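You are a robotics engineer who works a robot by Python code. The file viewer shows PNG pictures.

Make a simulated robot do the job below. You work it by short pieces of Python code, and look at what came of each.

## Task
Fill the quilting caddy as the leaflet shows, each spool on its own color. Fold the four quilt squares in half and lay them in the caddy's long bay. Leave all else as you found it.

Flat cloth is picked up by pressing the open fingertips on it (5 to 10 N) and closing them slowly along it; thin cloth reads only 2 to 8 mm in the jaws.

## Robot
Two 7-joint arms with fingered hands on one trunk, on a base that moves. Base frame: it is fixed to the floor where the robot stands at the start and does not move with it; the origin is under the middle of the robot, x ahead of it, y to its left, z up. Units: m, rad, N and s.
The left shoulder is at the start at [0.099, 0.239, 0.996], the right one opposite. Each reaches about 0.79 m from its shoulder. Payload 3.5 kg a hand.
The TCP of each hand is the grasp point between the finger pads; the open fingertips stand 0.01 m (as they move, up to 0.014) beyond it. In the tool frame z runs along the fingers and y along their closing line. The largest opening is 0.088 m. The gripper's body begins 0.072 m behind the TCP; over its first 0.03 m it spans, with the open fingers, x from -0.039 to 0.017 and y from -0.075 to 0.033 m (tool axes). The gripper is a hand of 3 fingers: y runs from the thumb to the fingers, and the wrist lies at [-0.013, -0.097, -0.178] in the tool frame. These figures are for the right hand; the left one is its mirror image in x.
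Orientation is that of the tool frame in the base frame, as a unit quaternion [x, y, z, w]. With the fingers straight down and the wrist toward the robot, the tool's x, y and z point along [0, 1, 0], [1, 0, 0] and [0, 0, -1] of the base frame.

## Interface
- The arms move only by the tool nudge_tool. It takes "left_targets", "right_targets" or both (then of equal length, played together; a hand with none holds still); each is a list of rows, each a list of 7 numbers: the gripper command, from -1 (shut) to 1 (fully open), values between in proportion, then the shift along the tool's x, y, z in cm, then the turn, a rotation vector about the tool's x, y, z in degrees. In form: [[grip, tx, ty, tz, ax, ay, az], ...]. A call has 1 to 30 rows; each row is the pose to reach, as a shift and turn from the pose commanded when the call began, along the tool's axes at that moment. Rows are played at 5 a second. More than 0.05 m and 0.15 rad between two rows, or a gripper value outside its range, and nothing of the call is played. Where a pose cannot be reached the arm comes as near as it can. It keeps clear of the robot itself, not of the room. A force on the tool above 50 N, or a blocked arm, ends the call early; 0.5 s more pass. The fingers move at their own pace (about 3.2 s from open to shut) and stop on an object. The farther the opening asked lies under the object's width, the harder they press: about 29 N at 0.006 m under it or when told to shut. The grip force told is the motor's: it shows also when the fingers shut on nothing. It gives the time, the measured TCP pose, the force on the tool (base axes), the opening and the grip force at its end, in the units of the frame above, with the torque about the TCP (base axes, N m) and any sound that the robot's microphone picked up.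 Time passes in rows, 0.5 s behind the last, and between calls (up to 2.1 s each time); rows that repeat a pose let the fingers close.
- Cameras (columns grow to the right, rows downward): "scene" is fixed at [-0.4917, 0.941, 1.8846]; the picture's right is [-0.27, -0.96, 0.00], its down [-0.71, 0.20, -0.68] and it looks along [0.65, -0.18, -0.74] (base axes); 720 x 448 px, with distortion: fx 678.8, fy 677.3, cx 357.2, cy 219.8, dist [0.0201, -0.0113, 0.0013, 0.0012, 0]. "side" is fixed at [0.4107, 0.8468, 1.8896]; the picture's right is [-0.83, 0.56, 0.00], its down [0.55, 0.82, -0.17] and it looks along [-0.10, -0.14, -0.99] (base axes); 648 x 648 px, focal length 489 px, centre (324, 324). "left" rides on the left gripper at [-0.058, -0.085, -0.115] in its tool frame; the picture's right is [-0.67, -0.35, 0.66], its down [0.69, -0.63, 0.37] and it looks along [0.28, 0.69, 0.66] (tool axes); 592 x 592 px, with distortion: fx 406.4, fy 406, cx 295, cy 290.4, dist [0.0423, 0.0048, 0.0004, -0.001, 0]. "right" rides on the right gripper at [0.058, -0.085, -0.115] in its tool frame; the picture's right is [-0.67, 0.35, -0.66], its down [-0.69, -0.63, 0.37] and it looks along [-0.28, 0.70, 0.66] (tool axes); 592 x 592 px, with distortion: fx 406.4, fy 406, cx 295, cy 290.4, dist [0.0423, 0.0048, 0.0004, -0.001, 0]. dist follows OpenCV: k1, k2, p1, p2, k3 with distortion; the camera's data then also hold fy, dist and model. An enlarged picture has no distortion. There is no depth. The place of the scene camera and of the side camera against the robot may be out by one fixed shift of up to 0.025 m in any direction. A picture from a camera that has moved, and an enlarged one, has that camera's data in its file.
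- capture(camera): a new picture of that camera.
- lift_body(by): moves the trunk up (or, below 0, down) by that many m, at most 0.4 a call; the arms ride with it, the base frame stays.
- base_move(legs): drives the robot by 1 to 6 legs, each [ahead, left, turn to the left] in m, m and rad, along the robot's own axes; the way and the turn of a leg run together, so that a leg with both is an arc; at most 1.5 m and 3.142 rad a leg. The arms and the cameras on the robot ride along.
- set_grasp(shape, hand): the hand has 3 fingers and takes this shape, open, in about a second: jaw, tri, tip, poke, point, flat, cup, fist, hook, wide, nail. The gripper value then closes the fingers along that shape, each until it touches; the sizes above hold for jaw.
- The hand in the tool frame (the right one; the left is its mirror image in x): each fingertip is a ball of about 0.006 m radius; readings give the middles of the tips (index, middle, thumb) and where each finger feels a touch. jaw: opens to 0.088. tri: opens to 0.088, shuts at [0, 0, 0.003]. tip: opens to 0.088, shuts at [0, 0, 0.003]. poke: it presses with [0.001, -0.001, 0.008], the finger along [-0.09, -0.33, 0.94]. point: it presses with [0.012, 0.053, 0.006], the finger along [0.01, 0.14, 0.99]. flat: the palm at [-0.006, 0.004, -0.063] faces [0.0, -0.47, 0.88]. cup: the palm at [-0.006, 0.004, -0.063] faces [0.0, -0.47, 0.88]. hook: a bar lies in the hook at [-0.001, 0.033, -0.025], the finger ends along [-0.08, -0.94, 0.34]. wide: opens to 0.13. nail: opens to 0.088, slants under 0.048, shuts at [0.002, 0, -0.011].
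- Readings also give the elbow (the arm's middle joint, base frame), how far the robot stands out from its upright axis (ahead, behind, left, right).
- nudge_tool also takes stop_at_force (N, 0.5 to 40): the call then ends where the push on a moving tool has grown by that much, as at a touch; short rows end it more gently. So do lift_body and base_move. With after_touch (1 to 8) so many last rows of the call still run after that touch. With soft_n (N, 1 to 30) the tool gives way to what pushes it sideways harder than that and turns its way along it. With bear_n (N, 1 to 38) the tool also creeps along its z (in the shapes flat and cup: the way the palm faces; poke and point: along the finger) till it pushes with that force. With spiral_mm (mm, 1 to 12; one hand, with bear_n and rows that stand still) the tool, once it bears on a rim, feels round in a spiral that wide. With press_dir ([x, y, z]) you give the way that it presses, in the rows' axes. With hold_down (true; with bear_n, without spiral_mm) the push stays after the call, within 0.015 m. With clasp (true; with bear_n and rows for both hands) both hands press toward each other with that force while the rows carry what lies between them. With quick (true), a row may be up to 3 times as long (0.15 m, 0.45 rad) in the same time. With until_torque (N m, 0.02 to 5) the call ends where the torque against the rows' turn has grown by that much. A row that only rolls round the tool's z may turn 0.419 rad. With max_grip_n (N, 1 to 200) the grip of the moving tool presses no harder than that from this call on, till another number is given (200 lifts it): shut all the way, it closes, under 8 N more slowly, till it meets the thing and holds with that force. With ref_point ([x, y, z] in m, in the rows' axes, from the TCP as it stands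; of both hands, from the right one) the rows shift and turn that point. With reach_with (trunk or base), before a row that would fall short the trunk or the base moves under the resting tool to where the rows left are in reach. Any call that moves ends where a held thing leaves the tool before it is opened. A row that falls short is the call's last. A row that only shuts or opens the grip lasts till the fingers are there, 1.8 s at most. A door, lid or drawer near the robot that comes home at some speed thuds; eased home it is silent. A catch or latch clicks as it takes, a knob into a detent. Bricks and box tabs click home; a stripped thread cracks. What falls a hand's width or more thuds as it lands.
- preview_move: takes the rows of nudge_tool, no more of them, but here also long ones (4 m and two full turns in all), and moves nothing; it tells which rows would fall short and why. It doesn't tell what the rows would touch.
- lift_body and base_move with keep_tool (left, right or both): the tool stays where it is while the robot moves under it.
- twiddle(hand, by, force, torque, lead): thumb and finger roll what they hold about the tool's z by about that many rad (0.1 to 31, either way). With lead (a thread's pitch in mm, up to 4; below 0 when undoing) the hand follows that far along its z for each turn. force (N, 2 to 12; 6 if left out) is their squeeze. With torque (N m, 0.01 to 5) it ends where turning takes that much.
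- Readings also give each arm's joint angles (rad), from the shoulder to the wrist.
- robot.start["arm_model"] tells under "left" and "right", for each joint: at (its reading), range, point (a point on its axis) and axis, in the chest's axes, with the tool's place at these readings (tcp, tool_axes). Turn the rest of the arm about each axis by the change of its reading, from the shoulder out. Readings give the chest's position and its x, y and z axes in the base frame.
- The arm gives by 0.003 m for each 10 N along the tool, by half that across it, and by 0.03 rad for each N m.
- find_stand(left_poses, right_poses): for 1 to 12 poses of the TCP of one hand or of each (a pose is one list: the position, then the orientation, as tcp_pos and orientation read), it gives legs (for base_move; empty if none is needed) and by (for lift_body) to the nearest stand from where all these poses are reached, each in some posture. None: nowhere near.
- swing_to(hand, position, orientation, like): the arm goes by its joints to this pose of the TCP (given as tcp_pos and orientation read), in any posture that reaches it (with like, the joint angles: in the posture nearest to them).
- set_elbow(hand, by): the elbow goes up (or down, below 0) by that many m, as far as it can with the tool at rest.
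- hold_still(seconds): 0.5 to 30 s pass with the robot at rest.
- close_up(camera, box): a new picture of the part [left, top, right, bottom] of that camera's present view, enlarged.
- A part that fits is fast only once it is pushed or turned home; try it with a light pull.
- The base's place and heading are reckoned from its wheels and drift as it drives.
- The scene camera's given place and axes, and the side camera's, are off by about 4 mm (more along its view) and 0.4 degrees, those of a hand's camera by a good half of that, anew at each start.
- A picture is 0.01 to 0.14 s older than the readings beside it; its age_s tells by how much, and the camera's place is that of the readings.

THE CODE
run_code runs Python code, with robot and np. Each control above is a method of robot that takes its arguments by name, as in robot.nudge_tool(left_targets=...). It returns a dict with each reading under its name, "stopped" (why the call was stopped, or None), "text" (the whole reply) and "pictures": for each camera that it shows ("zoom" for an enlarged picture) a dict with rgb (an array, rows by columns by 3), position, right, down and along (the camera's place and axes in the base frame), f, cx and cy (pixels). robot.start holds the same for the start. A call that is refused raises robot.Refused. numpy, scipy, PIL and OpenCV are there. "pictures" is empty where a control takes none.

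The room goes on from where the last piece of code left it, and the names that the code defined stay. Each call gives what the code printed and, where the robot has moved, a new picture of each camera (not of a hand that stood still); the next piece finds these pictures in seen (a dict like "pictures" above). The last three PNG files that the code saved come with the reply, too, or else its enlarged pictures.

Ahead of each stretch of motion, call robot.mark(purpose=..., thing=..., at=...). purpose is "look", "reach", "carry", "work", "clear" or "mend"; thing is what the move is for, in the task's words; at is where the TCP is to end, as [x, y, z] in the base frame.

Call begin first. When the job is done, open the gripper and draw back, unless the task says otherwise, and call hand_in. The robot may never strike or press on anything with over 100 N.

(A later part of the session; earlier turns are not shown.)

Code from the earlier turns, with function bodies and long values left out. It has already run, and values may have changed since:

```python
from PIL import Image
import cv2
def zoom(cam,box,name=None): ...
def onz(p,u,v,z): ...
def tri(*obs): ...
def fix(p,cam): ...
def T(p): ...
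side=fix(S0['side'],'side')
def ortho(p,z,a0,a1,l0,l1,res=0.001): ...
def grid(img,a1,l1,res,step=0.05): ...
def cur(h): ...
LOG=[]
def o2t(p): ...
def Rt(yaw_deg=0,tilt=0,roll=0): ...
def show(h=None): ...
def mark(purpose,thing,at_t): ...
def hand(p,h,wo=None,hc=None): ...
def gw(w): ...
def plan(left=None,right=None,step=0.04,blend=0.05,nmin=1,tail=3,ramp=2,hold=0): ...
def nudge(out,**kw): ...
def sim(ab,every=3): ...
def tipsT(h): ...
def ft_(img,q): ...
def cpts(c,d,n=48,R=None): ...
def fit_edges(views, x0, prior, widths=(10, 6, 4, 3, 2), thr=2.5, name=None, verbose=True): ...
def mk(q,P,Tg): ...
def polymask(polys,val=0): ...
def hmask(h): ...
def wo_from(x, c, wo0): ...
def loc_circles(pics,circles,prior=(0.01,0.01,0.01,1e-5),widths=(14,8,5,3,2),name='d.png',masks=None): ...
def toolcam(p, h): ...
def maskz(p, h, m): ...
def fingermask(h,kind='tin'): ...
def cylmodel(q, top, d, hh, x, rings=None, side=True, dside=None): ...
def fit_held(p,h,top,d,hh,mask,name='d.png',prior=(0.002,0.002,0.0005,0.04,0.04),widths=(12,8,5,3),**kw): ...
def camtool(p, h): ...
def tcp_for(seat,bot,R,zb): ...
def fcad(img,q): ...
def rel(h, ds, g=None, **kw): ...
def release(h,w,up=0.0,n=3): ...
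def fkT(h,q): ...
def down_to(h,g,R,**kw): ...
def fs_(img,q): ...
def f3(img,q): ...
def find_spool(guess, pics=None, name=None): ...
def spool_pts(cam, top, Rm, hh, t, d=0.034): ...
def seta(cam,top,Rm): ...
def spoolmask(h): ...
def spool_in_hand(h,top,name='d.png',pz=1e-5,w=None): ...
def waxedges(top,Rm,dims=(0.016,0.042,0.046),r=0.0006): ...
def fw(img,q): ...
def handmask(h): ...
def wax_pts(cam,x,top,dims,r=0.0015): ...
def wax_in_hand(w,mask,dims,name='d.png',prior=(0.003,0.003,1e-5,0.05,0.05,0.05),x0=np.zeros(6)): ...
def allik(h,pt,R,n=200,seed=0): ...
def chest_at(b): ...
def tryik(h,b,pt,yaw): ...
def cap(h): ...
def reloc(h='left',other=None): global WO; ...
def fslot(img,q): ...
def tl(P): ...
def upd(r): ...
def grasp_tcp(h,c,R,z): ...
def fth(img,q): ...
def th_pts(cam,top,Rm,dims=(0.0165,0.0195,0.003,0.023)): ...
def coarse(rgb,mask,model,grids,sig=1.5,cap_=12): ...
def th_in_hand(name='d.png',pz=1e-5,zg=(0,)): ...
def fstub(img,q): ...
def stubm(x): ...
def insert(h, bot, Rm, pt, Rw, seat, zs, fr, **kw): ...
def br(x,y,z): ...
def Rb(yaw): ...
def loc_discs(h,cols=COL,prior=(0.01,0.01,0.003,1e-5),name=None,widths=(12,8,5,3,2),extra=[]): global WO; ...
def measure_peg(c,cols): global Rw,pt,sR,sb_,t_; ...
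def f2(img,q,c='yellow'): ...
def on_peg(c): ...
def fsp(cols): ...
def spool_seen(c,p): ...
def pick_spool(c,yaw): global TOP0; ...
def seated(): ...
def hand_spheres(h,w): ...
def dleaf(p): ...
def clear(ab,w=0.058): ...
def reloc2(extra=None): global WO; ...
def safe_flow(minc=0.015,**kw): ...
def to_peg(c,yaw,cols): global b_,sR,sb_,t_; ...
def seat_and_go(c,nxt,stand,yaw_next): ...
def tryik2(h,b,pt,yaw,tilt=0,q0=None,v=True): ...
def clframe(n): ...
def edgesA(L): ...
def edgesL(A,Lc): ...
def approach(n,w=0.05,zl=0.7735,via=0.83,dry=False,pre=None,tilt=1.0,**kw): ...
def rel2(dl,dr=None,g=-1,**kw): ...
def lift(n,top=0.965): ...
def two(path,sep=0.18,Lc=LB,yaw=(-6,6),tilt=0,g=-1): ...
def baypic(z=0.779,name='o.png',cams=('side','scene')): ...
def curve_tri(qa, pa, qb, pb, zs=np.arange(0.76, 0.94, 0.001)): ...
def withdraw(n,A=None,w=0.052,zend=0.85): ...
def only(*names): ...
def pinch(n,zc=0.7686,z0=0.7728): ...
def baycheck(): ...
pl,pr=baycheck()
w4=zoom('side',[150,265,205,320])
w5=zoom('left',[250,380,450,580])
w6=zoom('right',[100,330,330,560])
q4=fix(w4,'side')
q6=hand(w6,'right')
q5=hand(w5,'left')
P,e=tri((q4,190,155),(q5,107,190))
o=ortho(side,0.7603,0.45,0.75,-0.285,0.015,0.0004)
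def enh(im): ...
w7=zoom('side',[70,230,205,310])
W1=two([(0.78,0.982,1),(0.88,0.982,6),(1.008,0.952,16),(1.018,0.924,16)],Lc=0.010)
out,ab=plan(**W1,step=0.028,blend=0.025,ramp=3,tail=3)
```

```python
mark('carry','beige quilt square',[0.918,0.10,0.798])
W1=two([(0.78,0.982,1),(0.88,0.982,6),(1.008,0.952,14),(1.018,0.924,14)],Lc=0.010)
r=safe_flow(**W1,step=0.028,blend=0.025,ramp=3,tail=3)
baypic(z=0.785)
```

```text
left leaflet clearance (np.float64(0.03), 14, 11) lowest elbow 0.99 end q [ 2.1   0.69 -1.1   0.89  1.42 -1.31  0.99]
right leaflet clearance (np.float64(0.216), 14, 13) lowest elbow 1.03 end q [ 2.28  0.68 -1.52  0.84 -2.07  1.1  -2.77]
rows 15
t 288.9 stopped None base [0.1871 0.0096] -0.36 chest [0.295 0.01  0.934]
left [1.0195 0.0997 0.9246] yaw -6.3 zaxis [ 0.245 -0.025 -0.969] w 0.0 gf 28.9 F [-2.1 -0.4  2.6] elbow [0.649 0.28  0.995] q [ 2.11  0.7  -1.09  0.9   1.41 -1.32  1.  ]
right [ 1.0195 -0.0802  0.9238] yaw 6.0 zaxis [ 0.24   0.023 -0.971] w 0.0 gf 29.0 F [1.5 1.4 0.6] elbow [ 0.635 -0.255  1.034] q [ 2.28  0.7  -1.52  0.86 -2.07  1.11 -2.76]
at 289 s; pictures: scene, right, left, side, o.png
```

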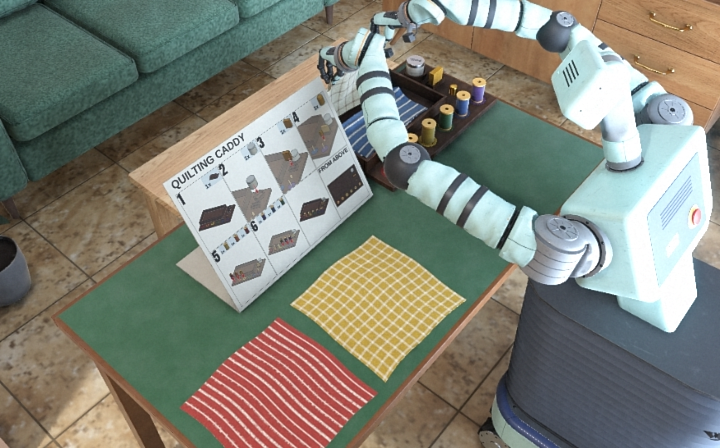

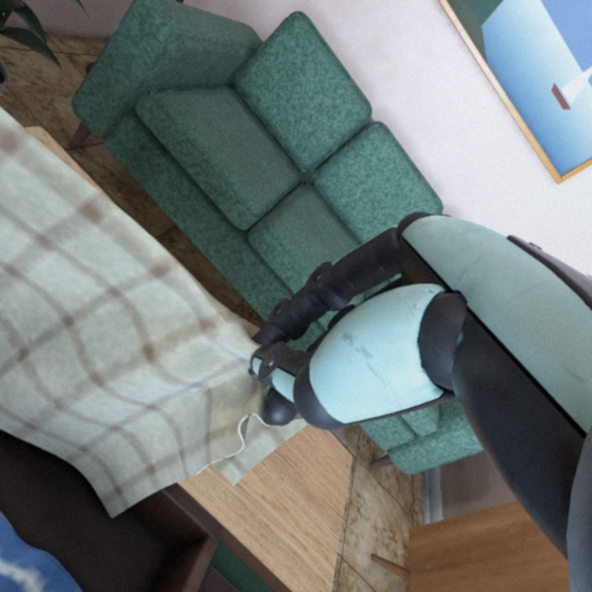

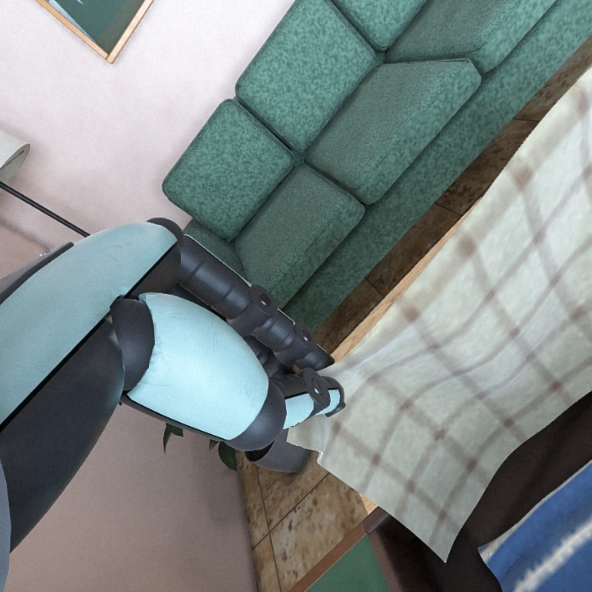

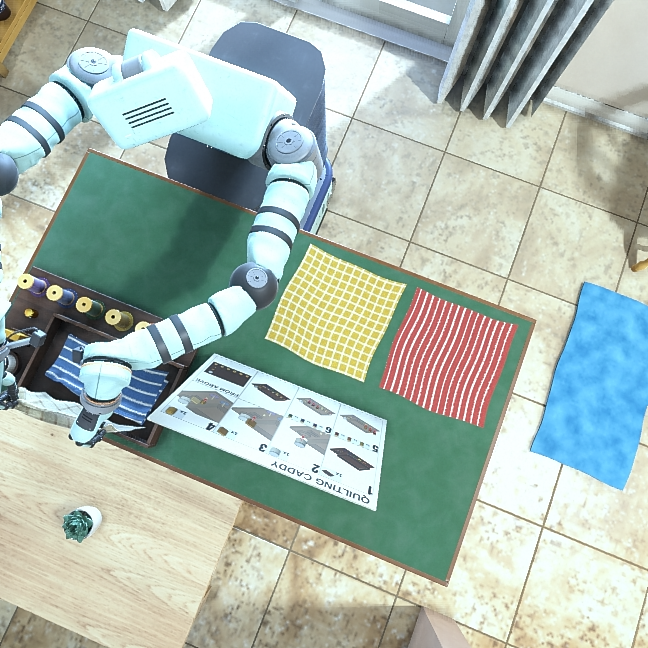

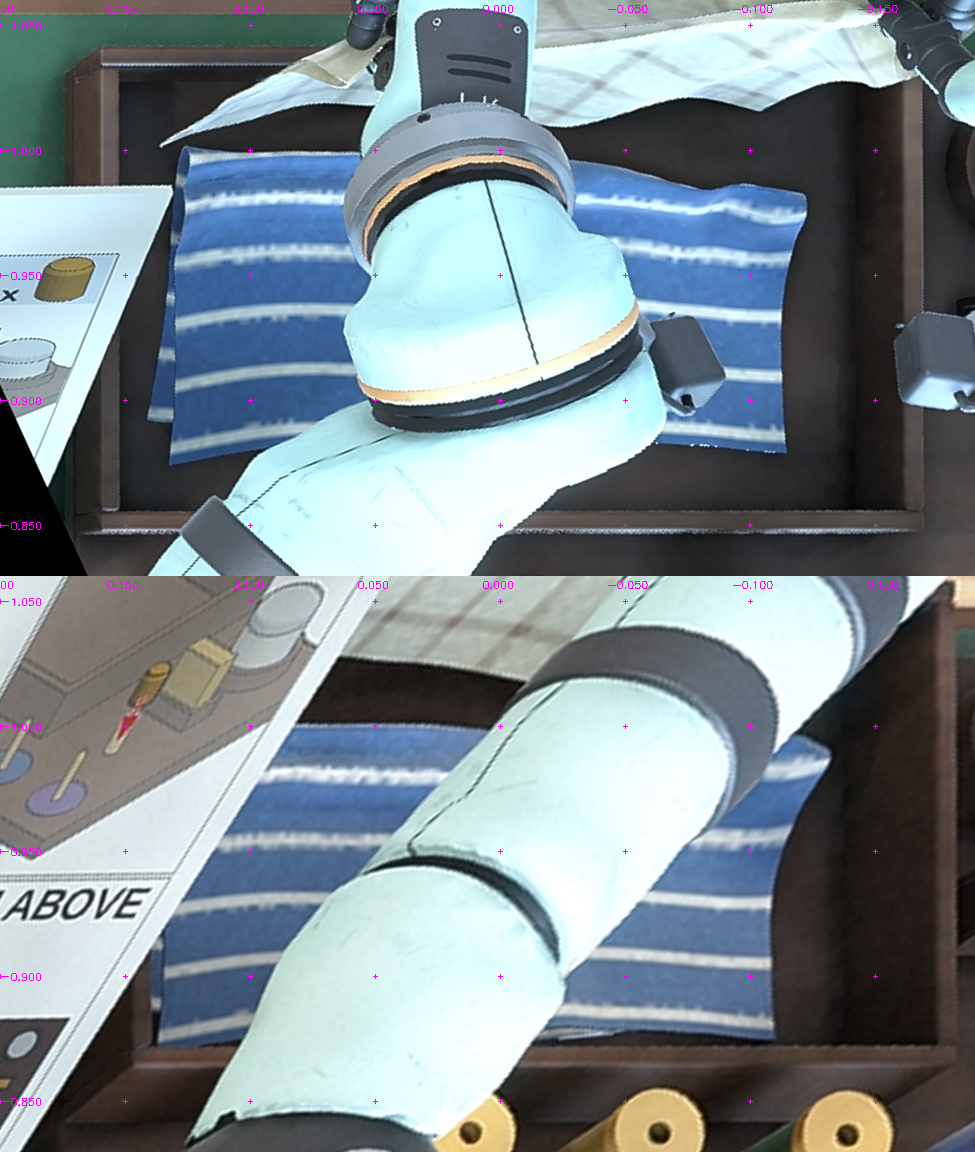

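```python
W2=two([(1.013,0.911,14),(0.995,0.897,13),(0.970,0.875,11),(0.940,0.838,8),(0.918,0.800,6)],Lc=0.010)
r=safe_flow(**W2,step=0.016,blend=0.012,ramp=2,tail=2)
baypic(z=0.785)
```

```text
left leaflet clearance (np.float64(0.03), 0, 11) lowest elbow 0.94 end q [ 1.88  0.92 -1.18  1.53  1.39 -1.44  1.44]
right leaflet clearance (np.float64(0.215), 0, 13) lowest elbow 1.01 end q [ 2.17  0.92 -1.63  1.51 -2.3   1.16 -2.29]
rows 13
t 292.9 stopped None base [0.1871 0.0096] -0.36 chest [0.295 0.01  0.933]
left [0.9171 0.0999 0.7997] yaw -5.7 zaxis [ 0.102 -0.011 -0.995] w 0.0 gf 28.9 F [-2.5  0.2  0.4] elbow [0.633 0.358 0.948] q [ 1.9   0.92 -1.2   1.55  1.4  -1.46  1.47]
right [ 0.9184 -0.0798  0.8001] yaw 5.8 zaxis [ 0.104  0.014 -0.994] w 0.0 gf 29.1 F [1.1 0.2 0.8] elbow [ 0.624 -0.328  1.013] q [ 2.18  0.93 -1.62  1.52 -2.3   1.17 -2.28]
at 293 s; pictures: scene, right, left, side, o.png
```

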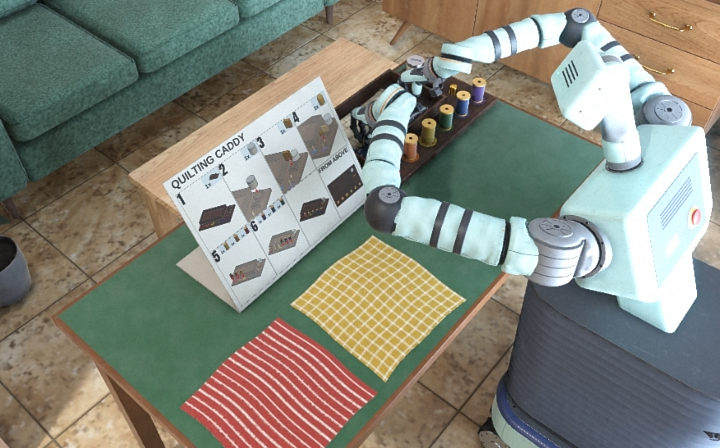

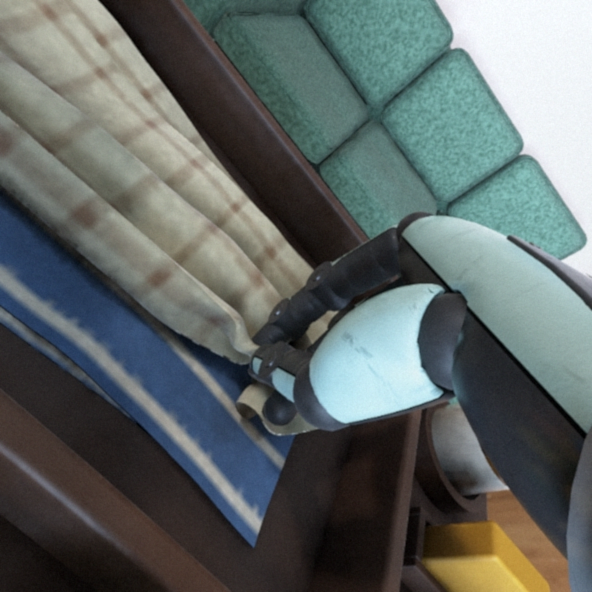

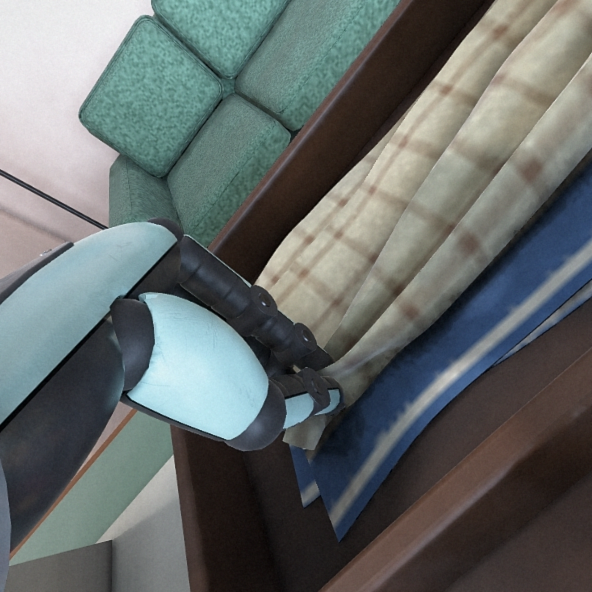

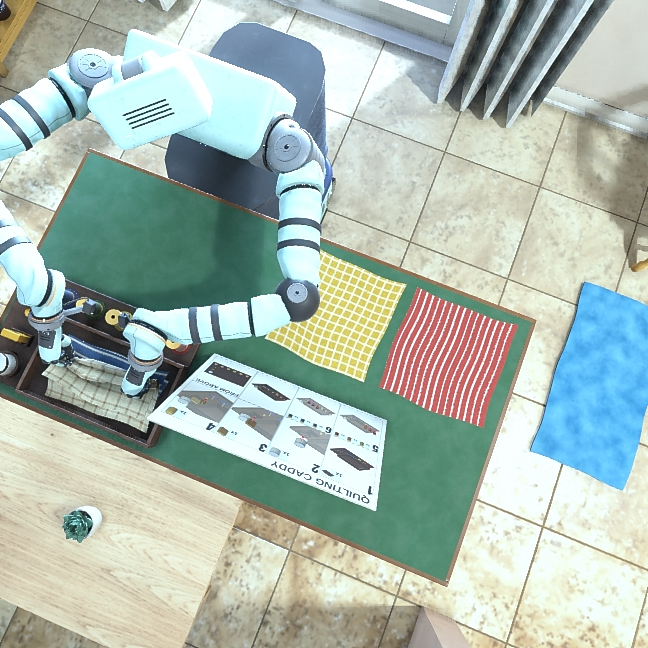

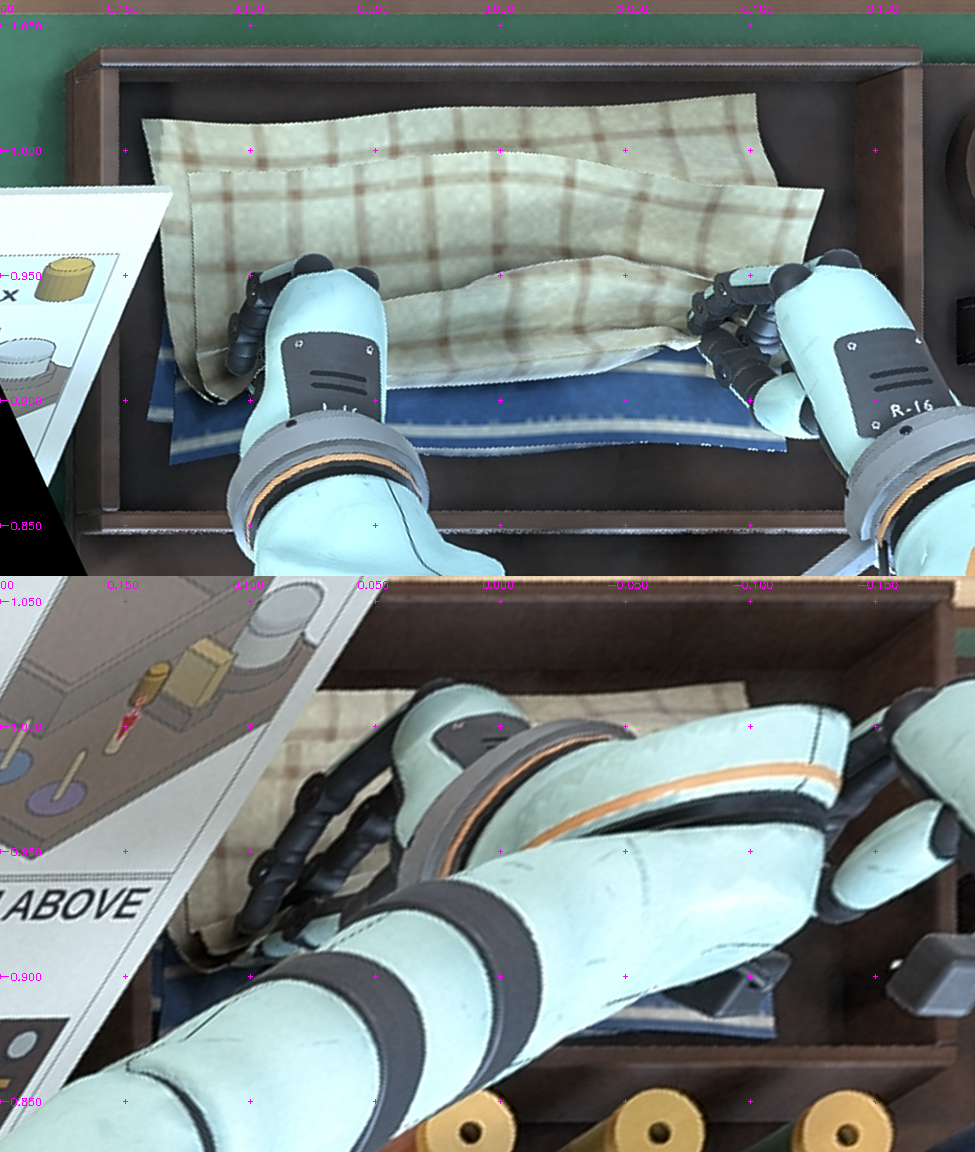

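```python
def two2(path,sep=0.18,yaw=(-6,6),g=-1):
    # rows: (A_left,A_right,Lc,z,tilt)
    return dict(left=[([p[0],p[2]+sep/2,p[3]],Rt(yaw[0],p[4]),g) for p in path],right=[([p[1],p[2]-sep/2,p[3]],Rt(yaw[1],p[4]),g) for p in path])
mark('mend','beige quilt square',[0.927,0.102,0.80])
W=two2([(0.945,0.945,0.010,0.845,9),(0.985,0.985,0.011,0.897,13),(1.016,1.010,0.018,0.908,14)])
r=safe_flow(**W,step=0.02,blend=0.012,ramp=2,tail=3)
baypic(z=0.785)
```

```text
left leaflet clearance (np.float64(0.021), 10, 11) lowest elbow 0.95 end q [ 2.07  0.74 -1.11  0.97  1.4  -1.29  1.02]
right leaflet clearance (np.float64(0.208), 10, 13) lowest elbow 1.01 end q [ 2.27  0.72 -1.54  0.95 -2.11  1.1  -2.66]
rows 11
t 296.2 stopped None base [0.1871 0.0096] -0.36 chest [0.295 0.01  0.933]
left [1.0161 0.1075 0.9075] yaw -6.3 zaxis [ 0.238 -0.029 -0.971] w 0.0 gf 29.2 F [-2.6 -2.3  0.4] elbow [0.648 0.294 0.983] q [ 2.07  0.74 -1.09  0.98  1.4  -1.32  1.02]
right [ 1.0094 -0.0718  0.9074] yaw 6.4 zaxis [ 0.242  0.023 -0.97 ] w 0.0 gf 28.7 F [1.4 1.4 0.8] elbow [ 0.635 -0.266  1.032] q [ 2.28  0.74 -1.55  0.98 -2.12  1.09 -2.65]
at 296 s; pictures: scene, right, left, side, o.png
```

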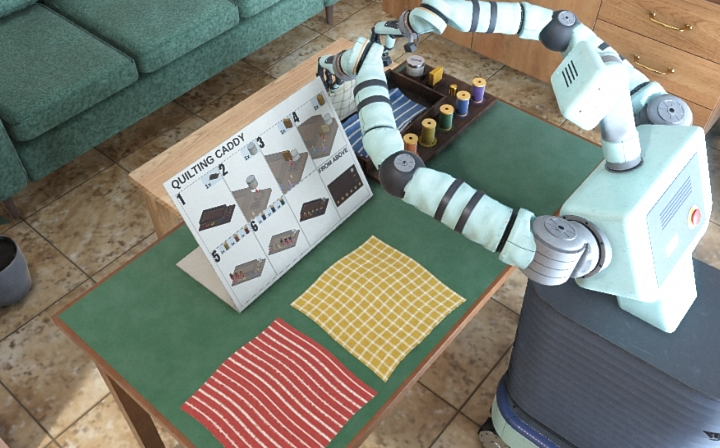

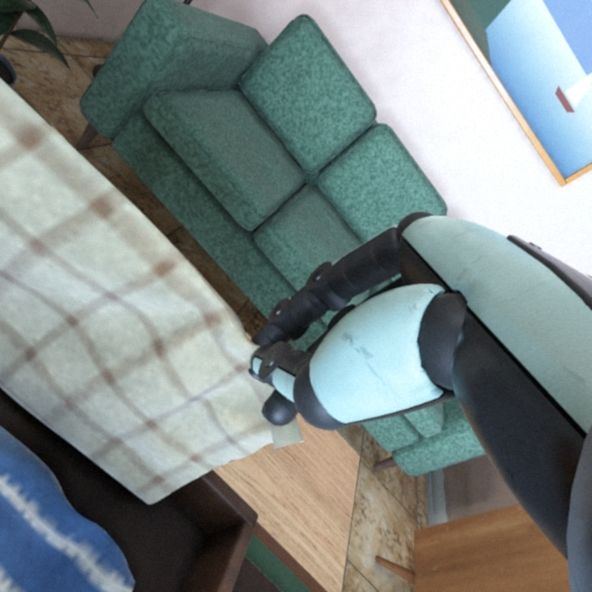

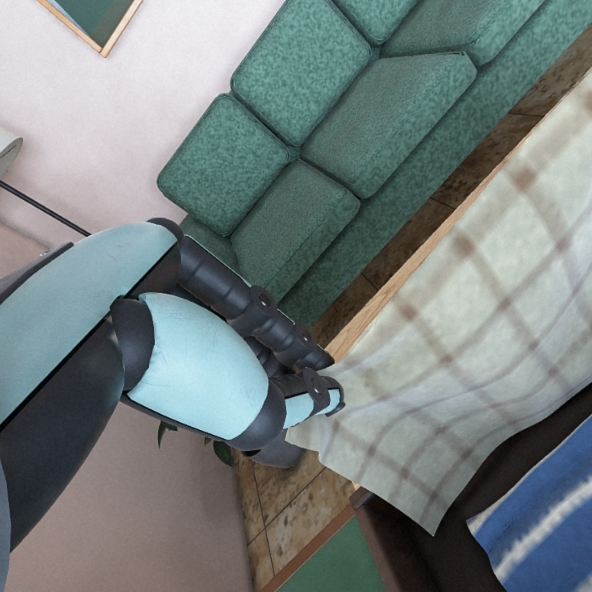

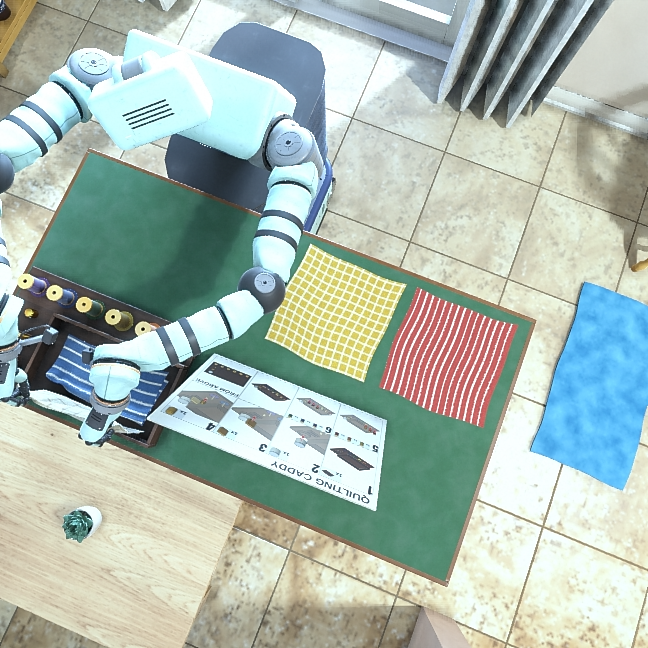

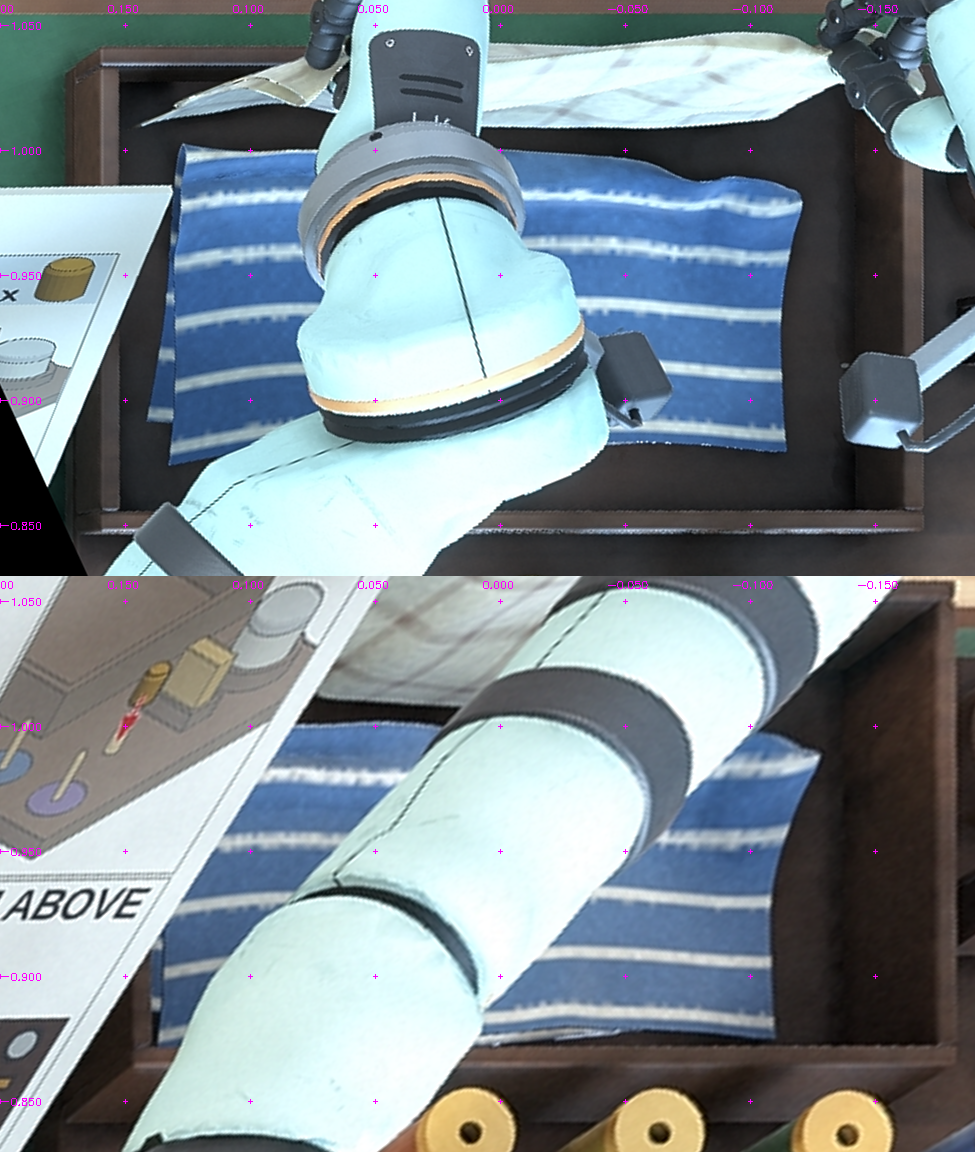

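```python
W=two2([(1.014,1.008,0.019,0.895,14),(1.011,1.005,0.019,0.879,13),(0.988,0.984,0.017,0.853,11),(0.957,0.956,0.014,0.826,8),(0.928,0.930,0.012,0.800,6)])
r=safe_flow(**W,step=0.016,blend=0.010,ramp=2,tail=2)
baypic(z=0.785,cams=('side',))
```

```text
left leaflet clearance (np.float64(0.019), 1, 11) lowest elbow 0.94 end q [ 1.88  0.9  -1.16  1.48  1.38 -1.44  1.4 ]
right leaflet clearance (np.float64(0.205), 1, 13) lowest elbow 1.01 end q [ 2.18  0.89 -1.63  1.44 -2.27  1.14 -2.33]
rows 11
t 298.9 stopped None base [0.1871 0.0096] -0.36 chest [0.294 0.01  0.935]
left [0.9287 0.1018 0.8002] yaw -5.7 zaxis [ 0.112 -0.009 -0.994] w 0.0 gf 29.4 F [-0.4  0.9  0.7] elbow [0.635 0.354 0.946] q [ 1.89  0.9  -1.18  1.49  1.38 -1.44  1.42]
right [ 0.9299 -0.0777  0.8006] yaw 5.7 zaxis [ 0.103  0.016 -0.995] w 0.0 gf 28.6 F [ 2.2  0.4 -0.5] elbow [ 0.627 -0.32   1.012] q [ 2.18  0.9  -1.63  1.45 -2.27  1.14 -2.31]
at 299 s; pictures: scene, right, left, side, o.png
```

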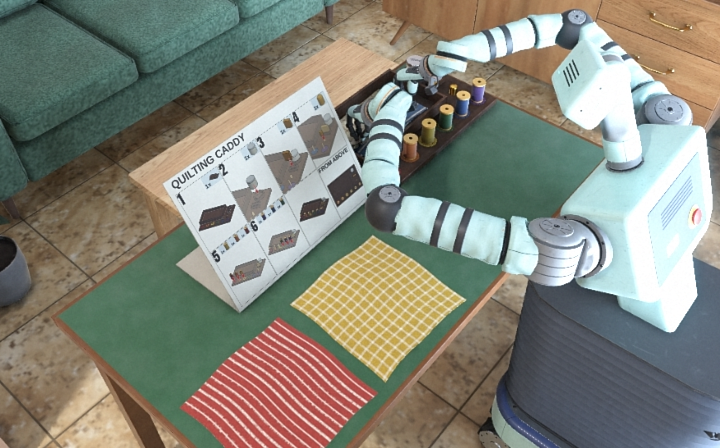

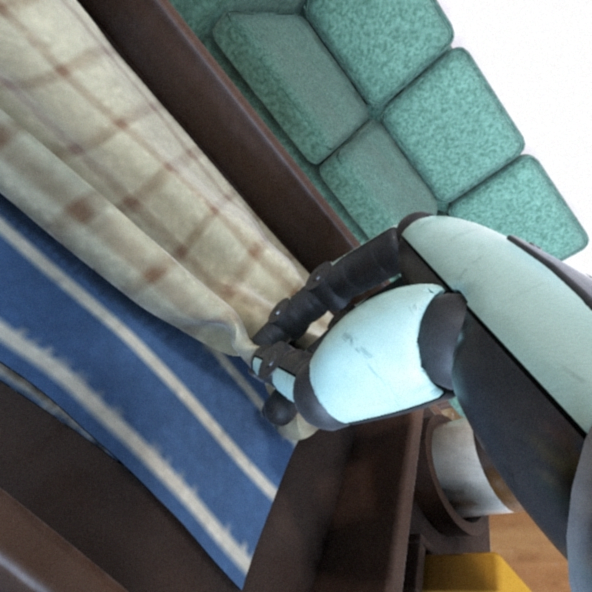

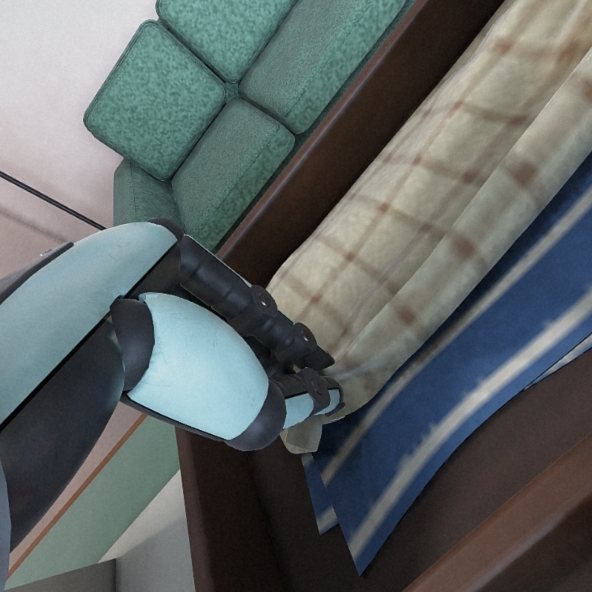

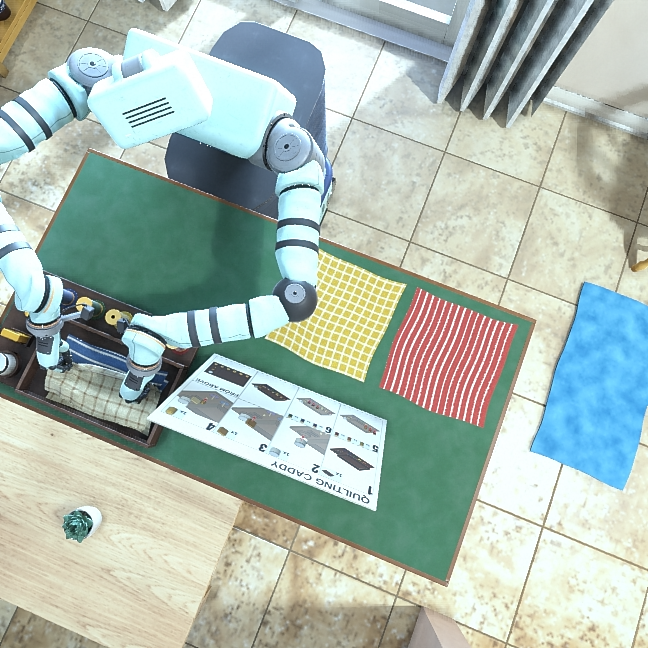

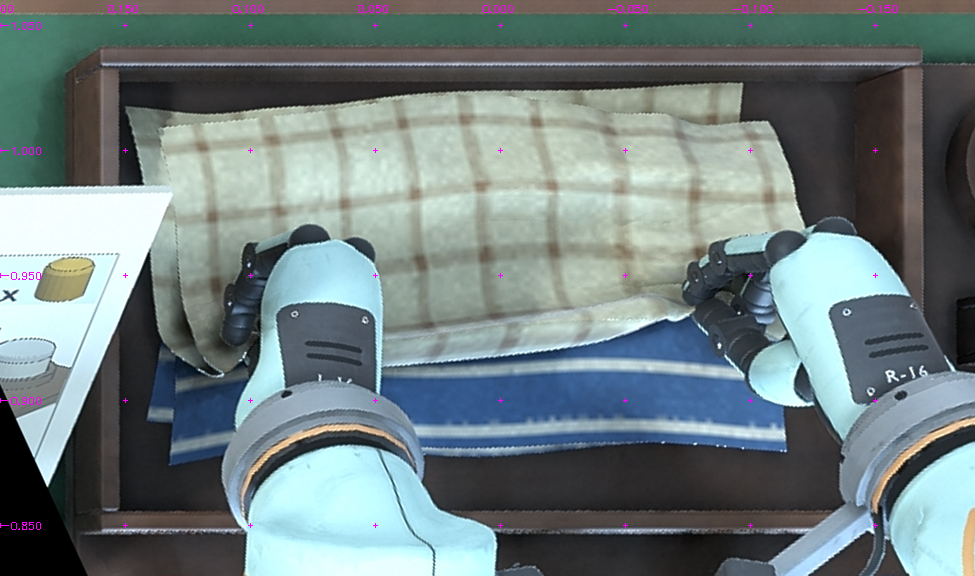

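```python
def letgo(n,w=0.03):
    p=o2t(cur('left')[0]);mark('clear',n+' quilt square',p)
    rows=[[gw(w),0,0,0,0,0,0]]
    r=nudge({'left_targets':rows,'right_targets':rows});show();print({k:v for k,v in r.items() if 'touch' in k or 'fingertips' in k})
letgo('beige')
pl=cap('left');pr=cap('right');Image.fromarray(np.hstack([pl['rgb'],pr['rgb']])).save('h.png')
baypic(z=0.785,cams=('side',))
```

```text
t 300.2 stopped None base [0.1871 0.0096] -0.36 chest [0.294 0.01  0.935]
left [0.9284 0.102  0.8004] yaw -5.7 zaxis [ 0.112 -0.009 -0.994] w 0.0304 gf 0.0 F [-0.4  0.8  0.6] elbow [0.635 0.354 0.946] q [ 1.89  0.9  -1.18  1.49  1.38 -1.44  1.42]
right [ 0.9297 -0.0773  0.8   ] yaw 5.7 zaxis [ 0.102  0.015 -0.995] w 0.0308 gf 0.1 F [ 2.   0.2 -0.3] elbow [ 0.627 -0.32   1.012] q [ 2.18  0.9  -1.63  1.45 -2.27  1.14 -2.31]
{'left_fingertips': [[-0.005, 0.0206, 0.0031], [0.009, 0.0206, 0.0029], [0.0004, -0.022, 0.0023]], 'right_fingertips': [[0.0046, 0.0215, 0.0029], [-0.0087, 0.0214, 0.0031], [-0.0005, -0.0213, 0.0013]]}
at 300 s; pictures: scene, right, left, side, h.png, o.png
```

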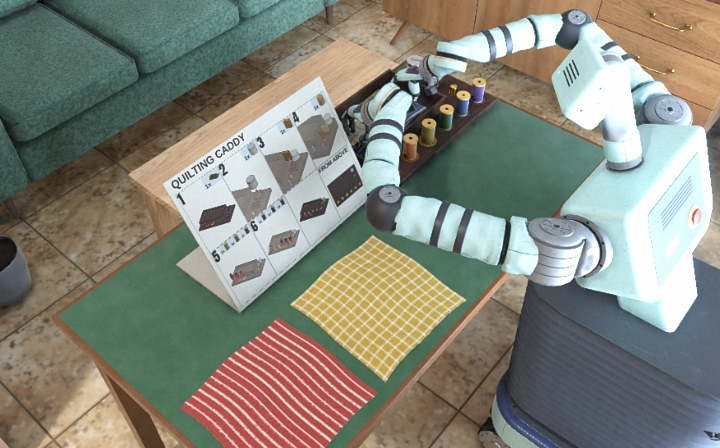

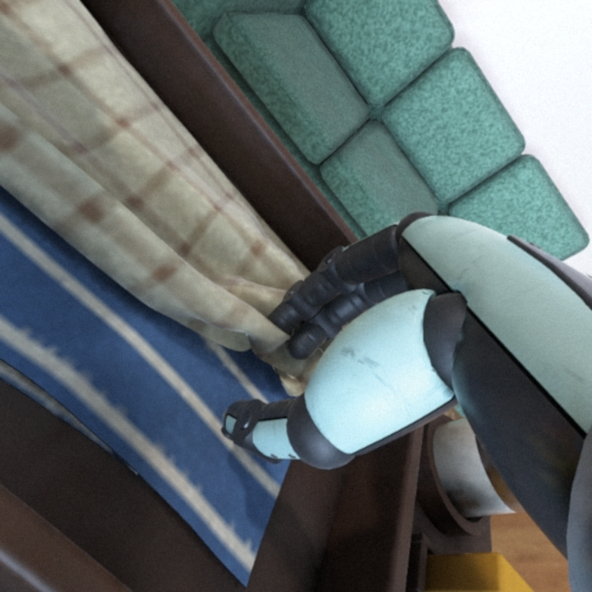

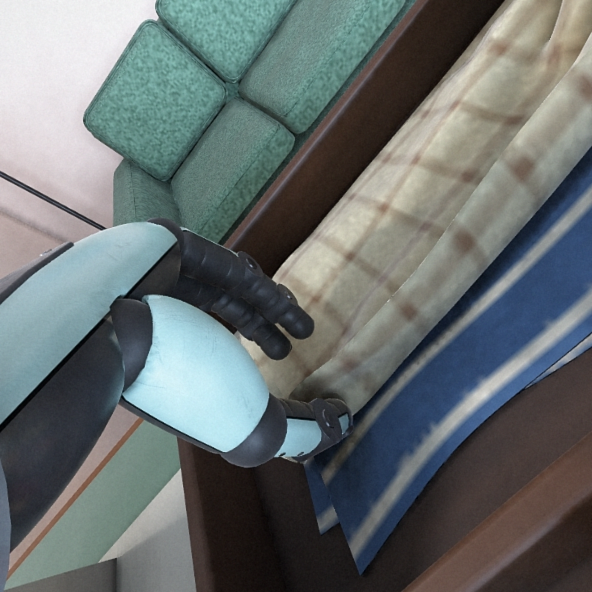

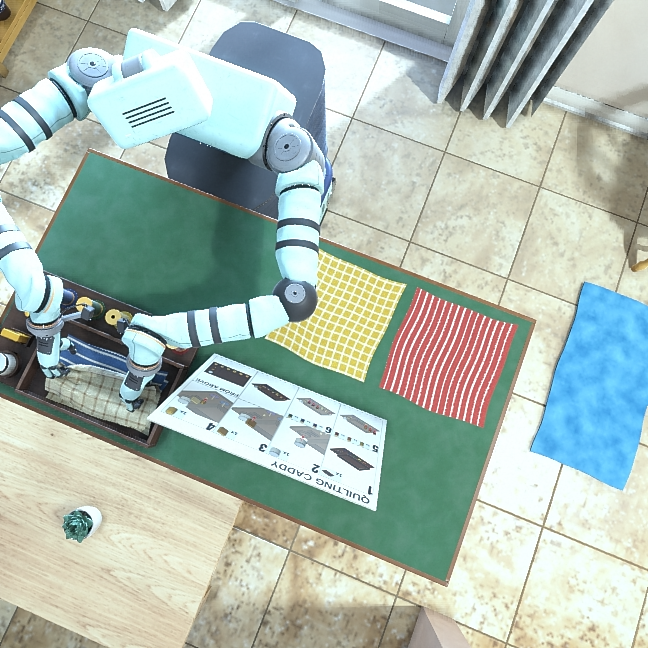

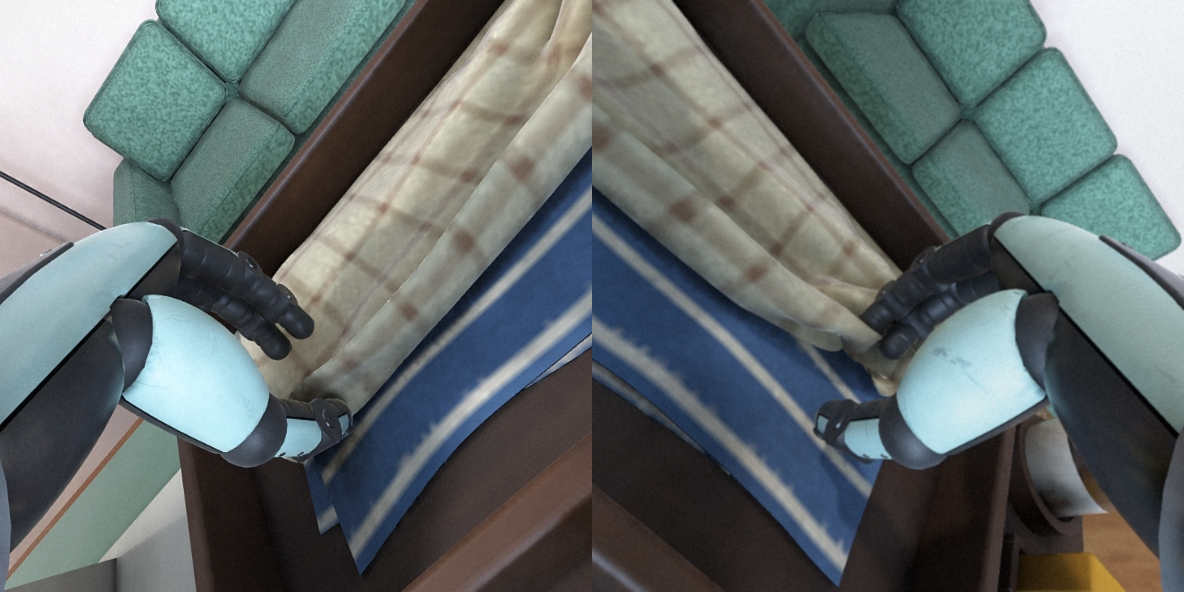

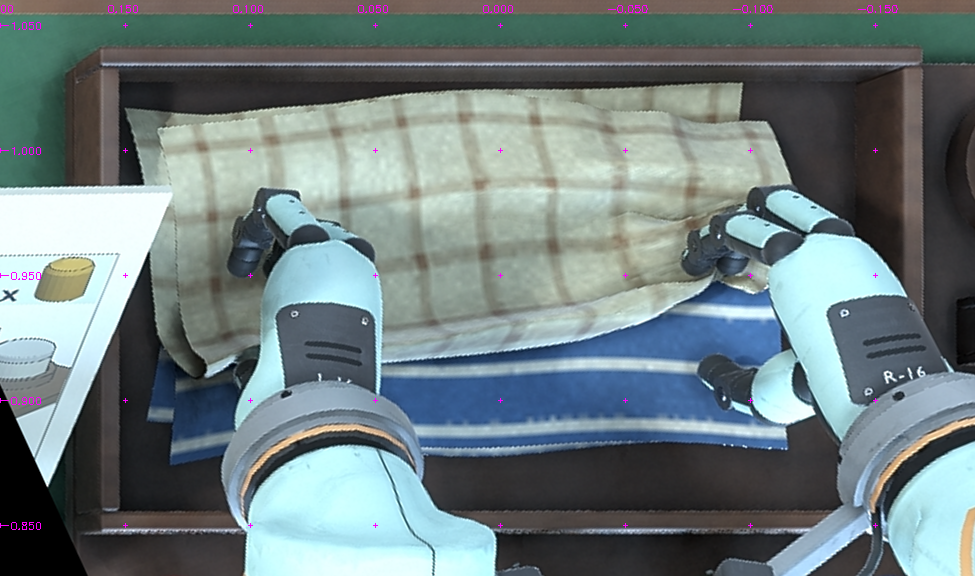

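```python
w=zoom('right',[220,250,380,410]);Image.fromarray(np.clip(w['rgb']*1.4,0,255).astype(np.uint8)).save('r.png')
w=zoom('side',[30,345,85,400]);Image.fromarray(w['rgb']).save('s.png')
w=zoom('scene',[385,70,435,120]);Image.fromarray(w['rgb']).save('s2.png')
```

```text
at 300 s; pictures: r.png, s.png, s2.png
```

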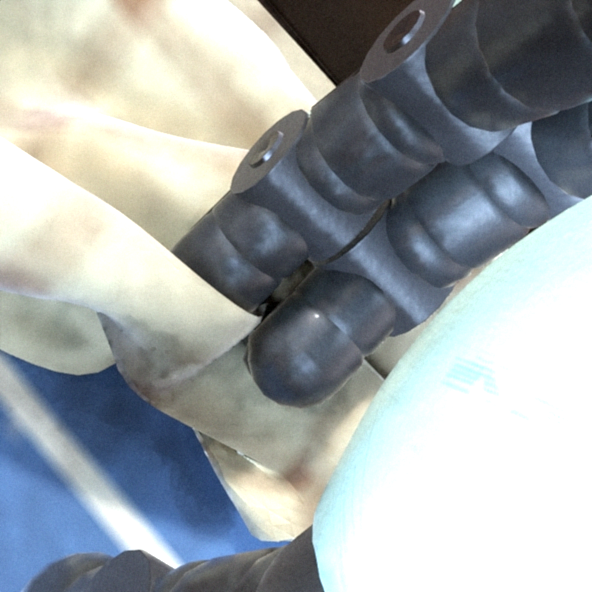

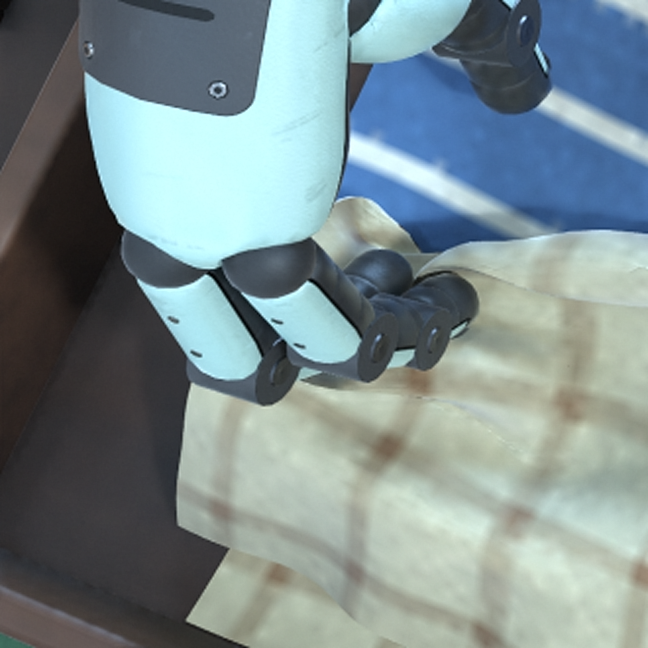

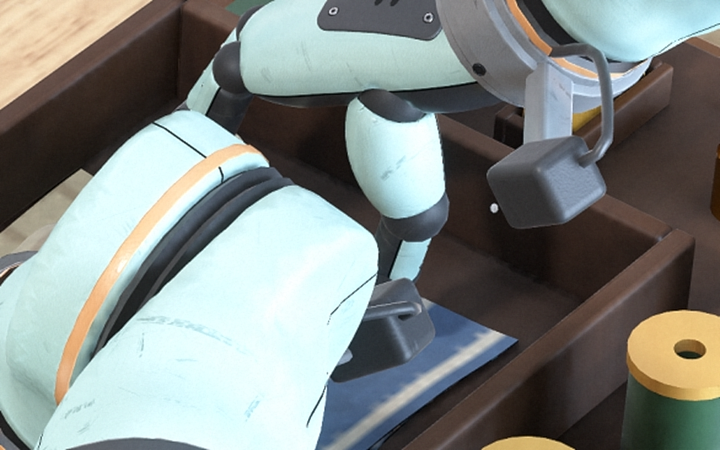

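```python
print(set((h,e.get(h+'_shape')) for e in LOG for h in('left','right')))
print([k for k in robot.start.keys()])
print(robot.start['text'][-2500:])
```

```text
{('right', 'jaw'), ('left', 'jaw')}
['stopped', 'text', 'time', 'left_tcp_pos', 'left_orientation', 'left_ft_force', 'left_torque', 'left_grip_width', 'left_grasp_force', 'left_shape', 'left_fingertips', 'left_joint angles', 'left_elbow', 'right_tcp_pos', 'right_orientation', 'right_ft_force', 'right_torque', 'right_grip_width', 'right_grasp_force', 'right_shape', 'right_fingertips', 'right_joint angles', 'right_elbow', 'trunk travel left (down, up)', 'robot x, y, heading', 'stands out', 'chest position', 'chest axes', 'pictures', 'arm_model']
time: 0.0
left_tcp_pos: [0.2085, 0.5719, 0.8901]
left_orientation: [0.706, 0.708, 0.0, -0.001]
left_ft_force: [0.0, 0.0, 0.0]
left_torque: [0.0, 0.0, 0.0]
left_grip_width: 0.0874
left_grasp_force: 0.0
left_shape: jaw
left_fingertips: [[-0.0044, 0.0494, 0.002], [0.0096, 0.0497, 0.0028], [0.0002, -0.0508, 0.0008]]
left_joint angles: [-0.731, 0.782, 1.539, 2.063, 2.347, -1.803, 0.194]
left_elbow: [-0.105, 0.452, 0.929]
right_tcp_pos: [0.4695, 0.0911, 0.9775]
right_orientation: [0.707, 0.708, -0.001, 0.0]
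right_ft_force: [0.0, 0.0, 0.0]
right_torque: [0.0, 0.0, 0.0]
right_grip_width: 0.0877
right_grasp_force: 0.1
right_shape: jaw
right_fingertips: [[0.0043, 0.049, 0.0017], [-0.0084, 0.0504, 0.0033], [-0.0005, -0.0503, 0.0018]]
right_joint angles: [2.585, 0.578, -1.553, 1.789, -2.079, 1.71, -1.899]
right_elbow: [0.366, -0.207, 1.206]
trunk travel left (down, up): [-0.092, 0.363]
robot x, y, heading: [0.0011, -0.0009, -0.004]
stands out: [0.53, 0.25, 0.64, 0.29]
chest position: [0.0747, 0.002, 0.9995]
chest axes: [[0.9404, -0.0007, -0.3401], [0.0, 1.0, -0.002], [0.3401, 0.0019, 0.9404]]
at 300 s; pictures: none, as the robot has not moved
```

```python
pl_=o2t(cur('left')[0]);pr_=o2t(cur('right')[0])
mark('mend','beige quilt square',pr_+[-0.028,0,0.015])
r=safe_flow(left=[(pl_+[0,0,0.075],None)],right=[(pr_+[-0.018,0,0.006],None),(pr_+[-0.028,0,0.015],None)],step=0.018,blend=0.008,ramp=1,tail=2)
w=zoom('right',[160,220,400,460]);Image.fromarray(np.clip(w['rgb']*1.2,0,255).astype(np.uint8)).save('r.png')
baypic(z=0.785,cams=('side',))
```

```text
left leaflet clearance (np.float64(0.035), 0, 11) lowest elbow 0.95 end q [ 2.01  0.91 -1.14  1.43  1.53 -1.54  1.37]
right leaflet clearance (np.float64(0.214), 0, 13) lowest elbow 1.01 end q [ 2.22  0.95 -1.64  1.58 -2.3   1.2  -2.26]
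rows 6
t 302.2 stopped None base [0.1871 0.0096] -0.36 chest [0.295 0.01  0.933]
left [0.9284 0.1021 0.8756] yaw -5.7 zaxis [ 0.112 -0.009 -0.994] w 0.0304 gf 0.1 F [-3.7 -0.4  0.2] elbow [0.634 0.346 0.985] q [ 2.04  0.92 -1.16  1.44  1.55 -1.54  1.38]
right [ 0.9016 -0.0776  0.8154] yaw 5.7 zaxis [ 0.102  0.015 -0.995] w 0.0304 gf 0.2 F [1.4 1.4 1.1] elbow [ 0.617 -0.334  1.026] q [ 2.23  0.96 -1.64  1.6  -2.3   1.2  -2.26]
at 302 s; pictures: scene, right, left, side, r.png, o.png
```

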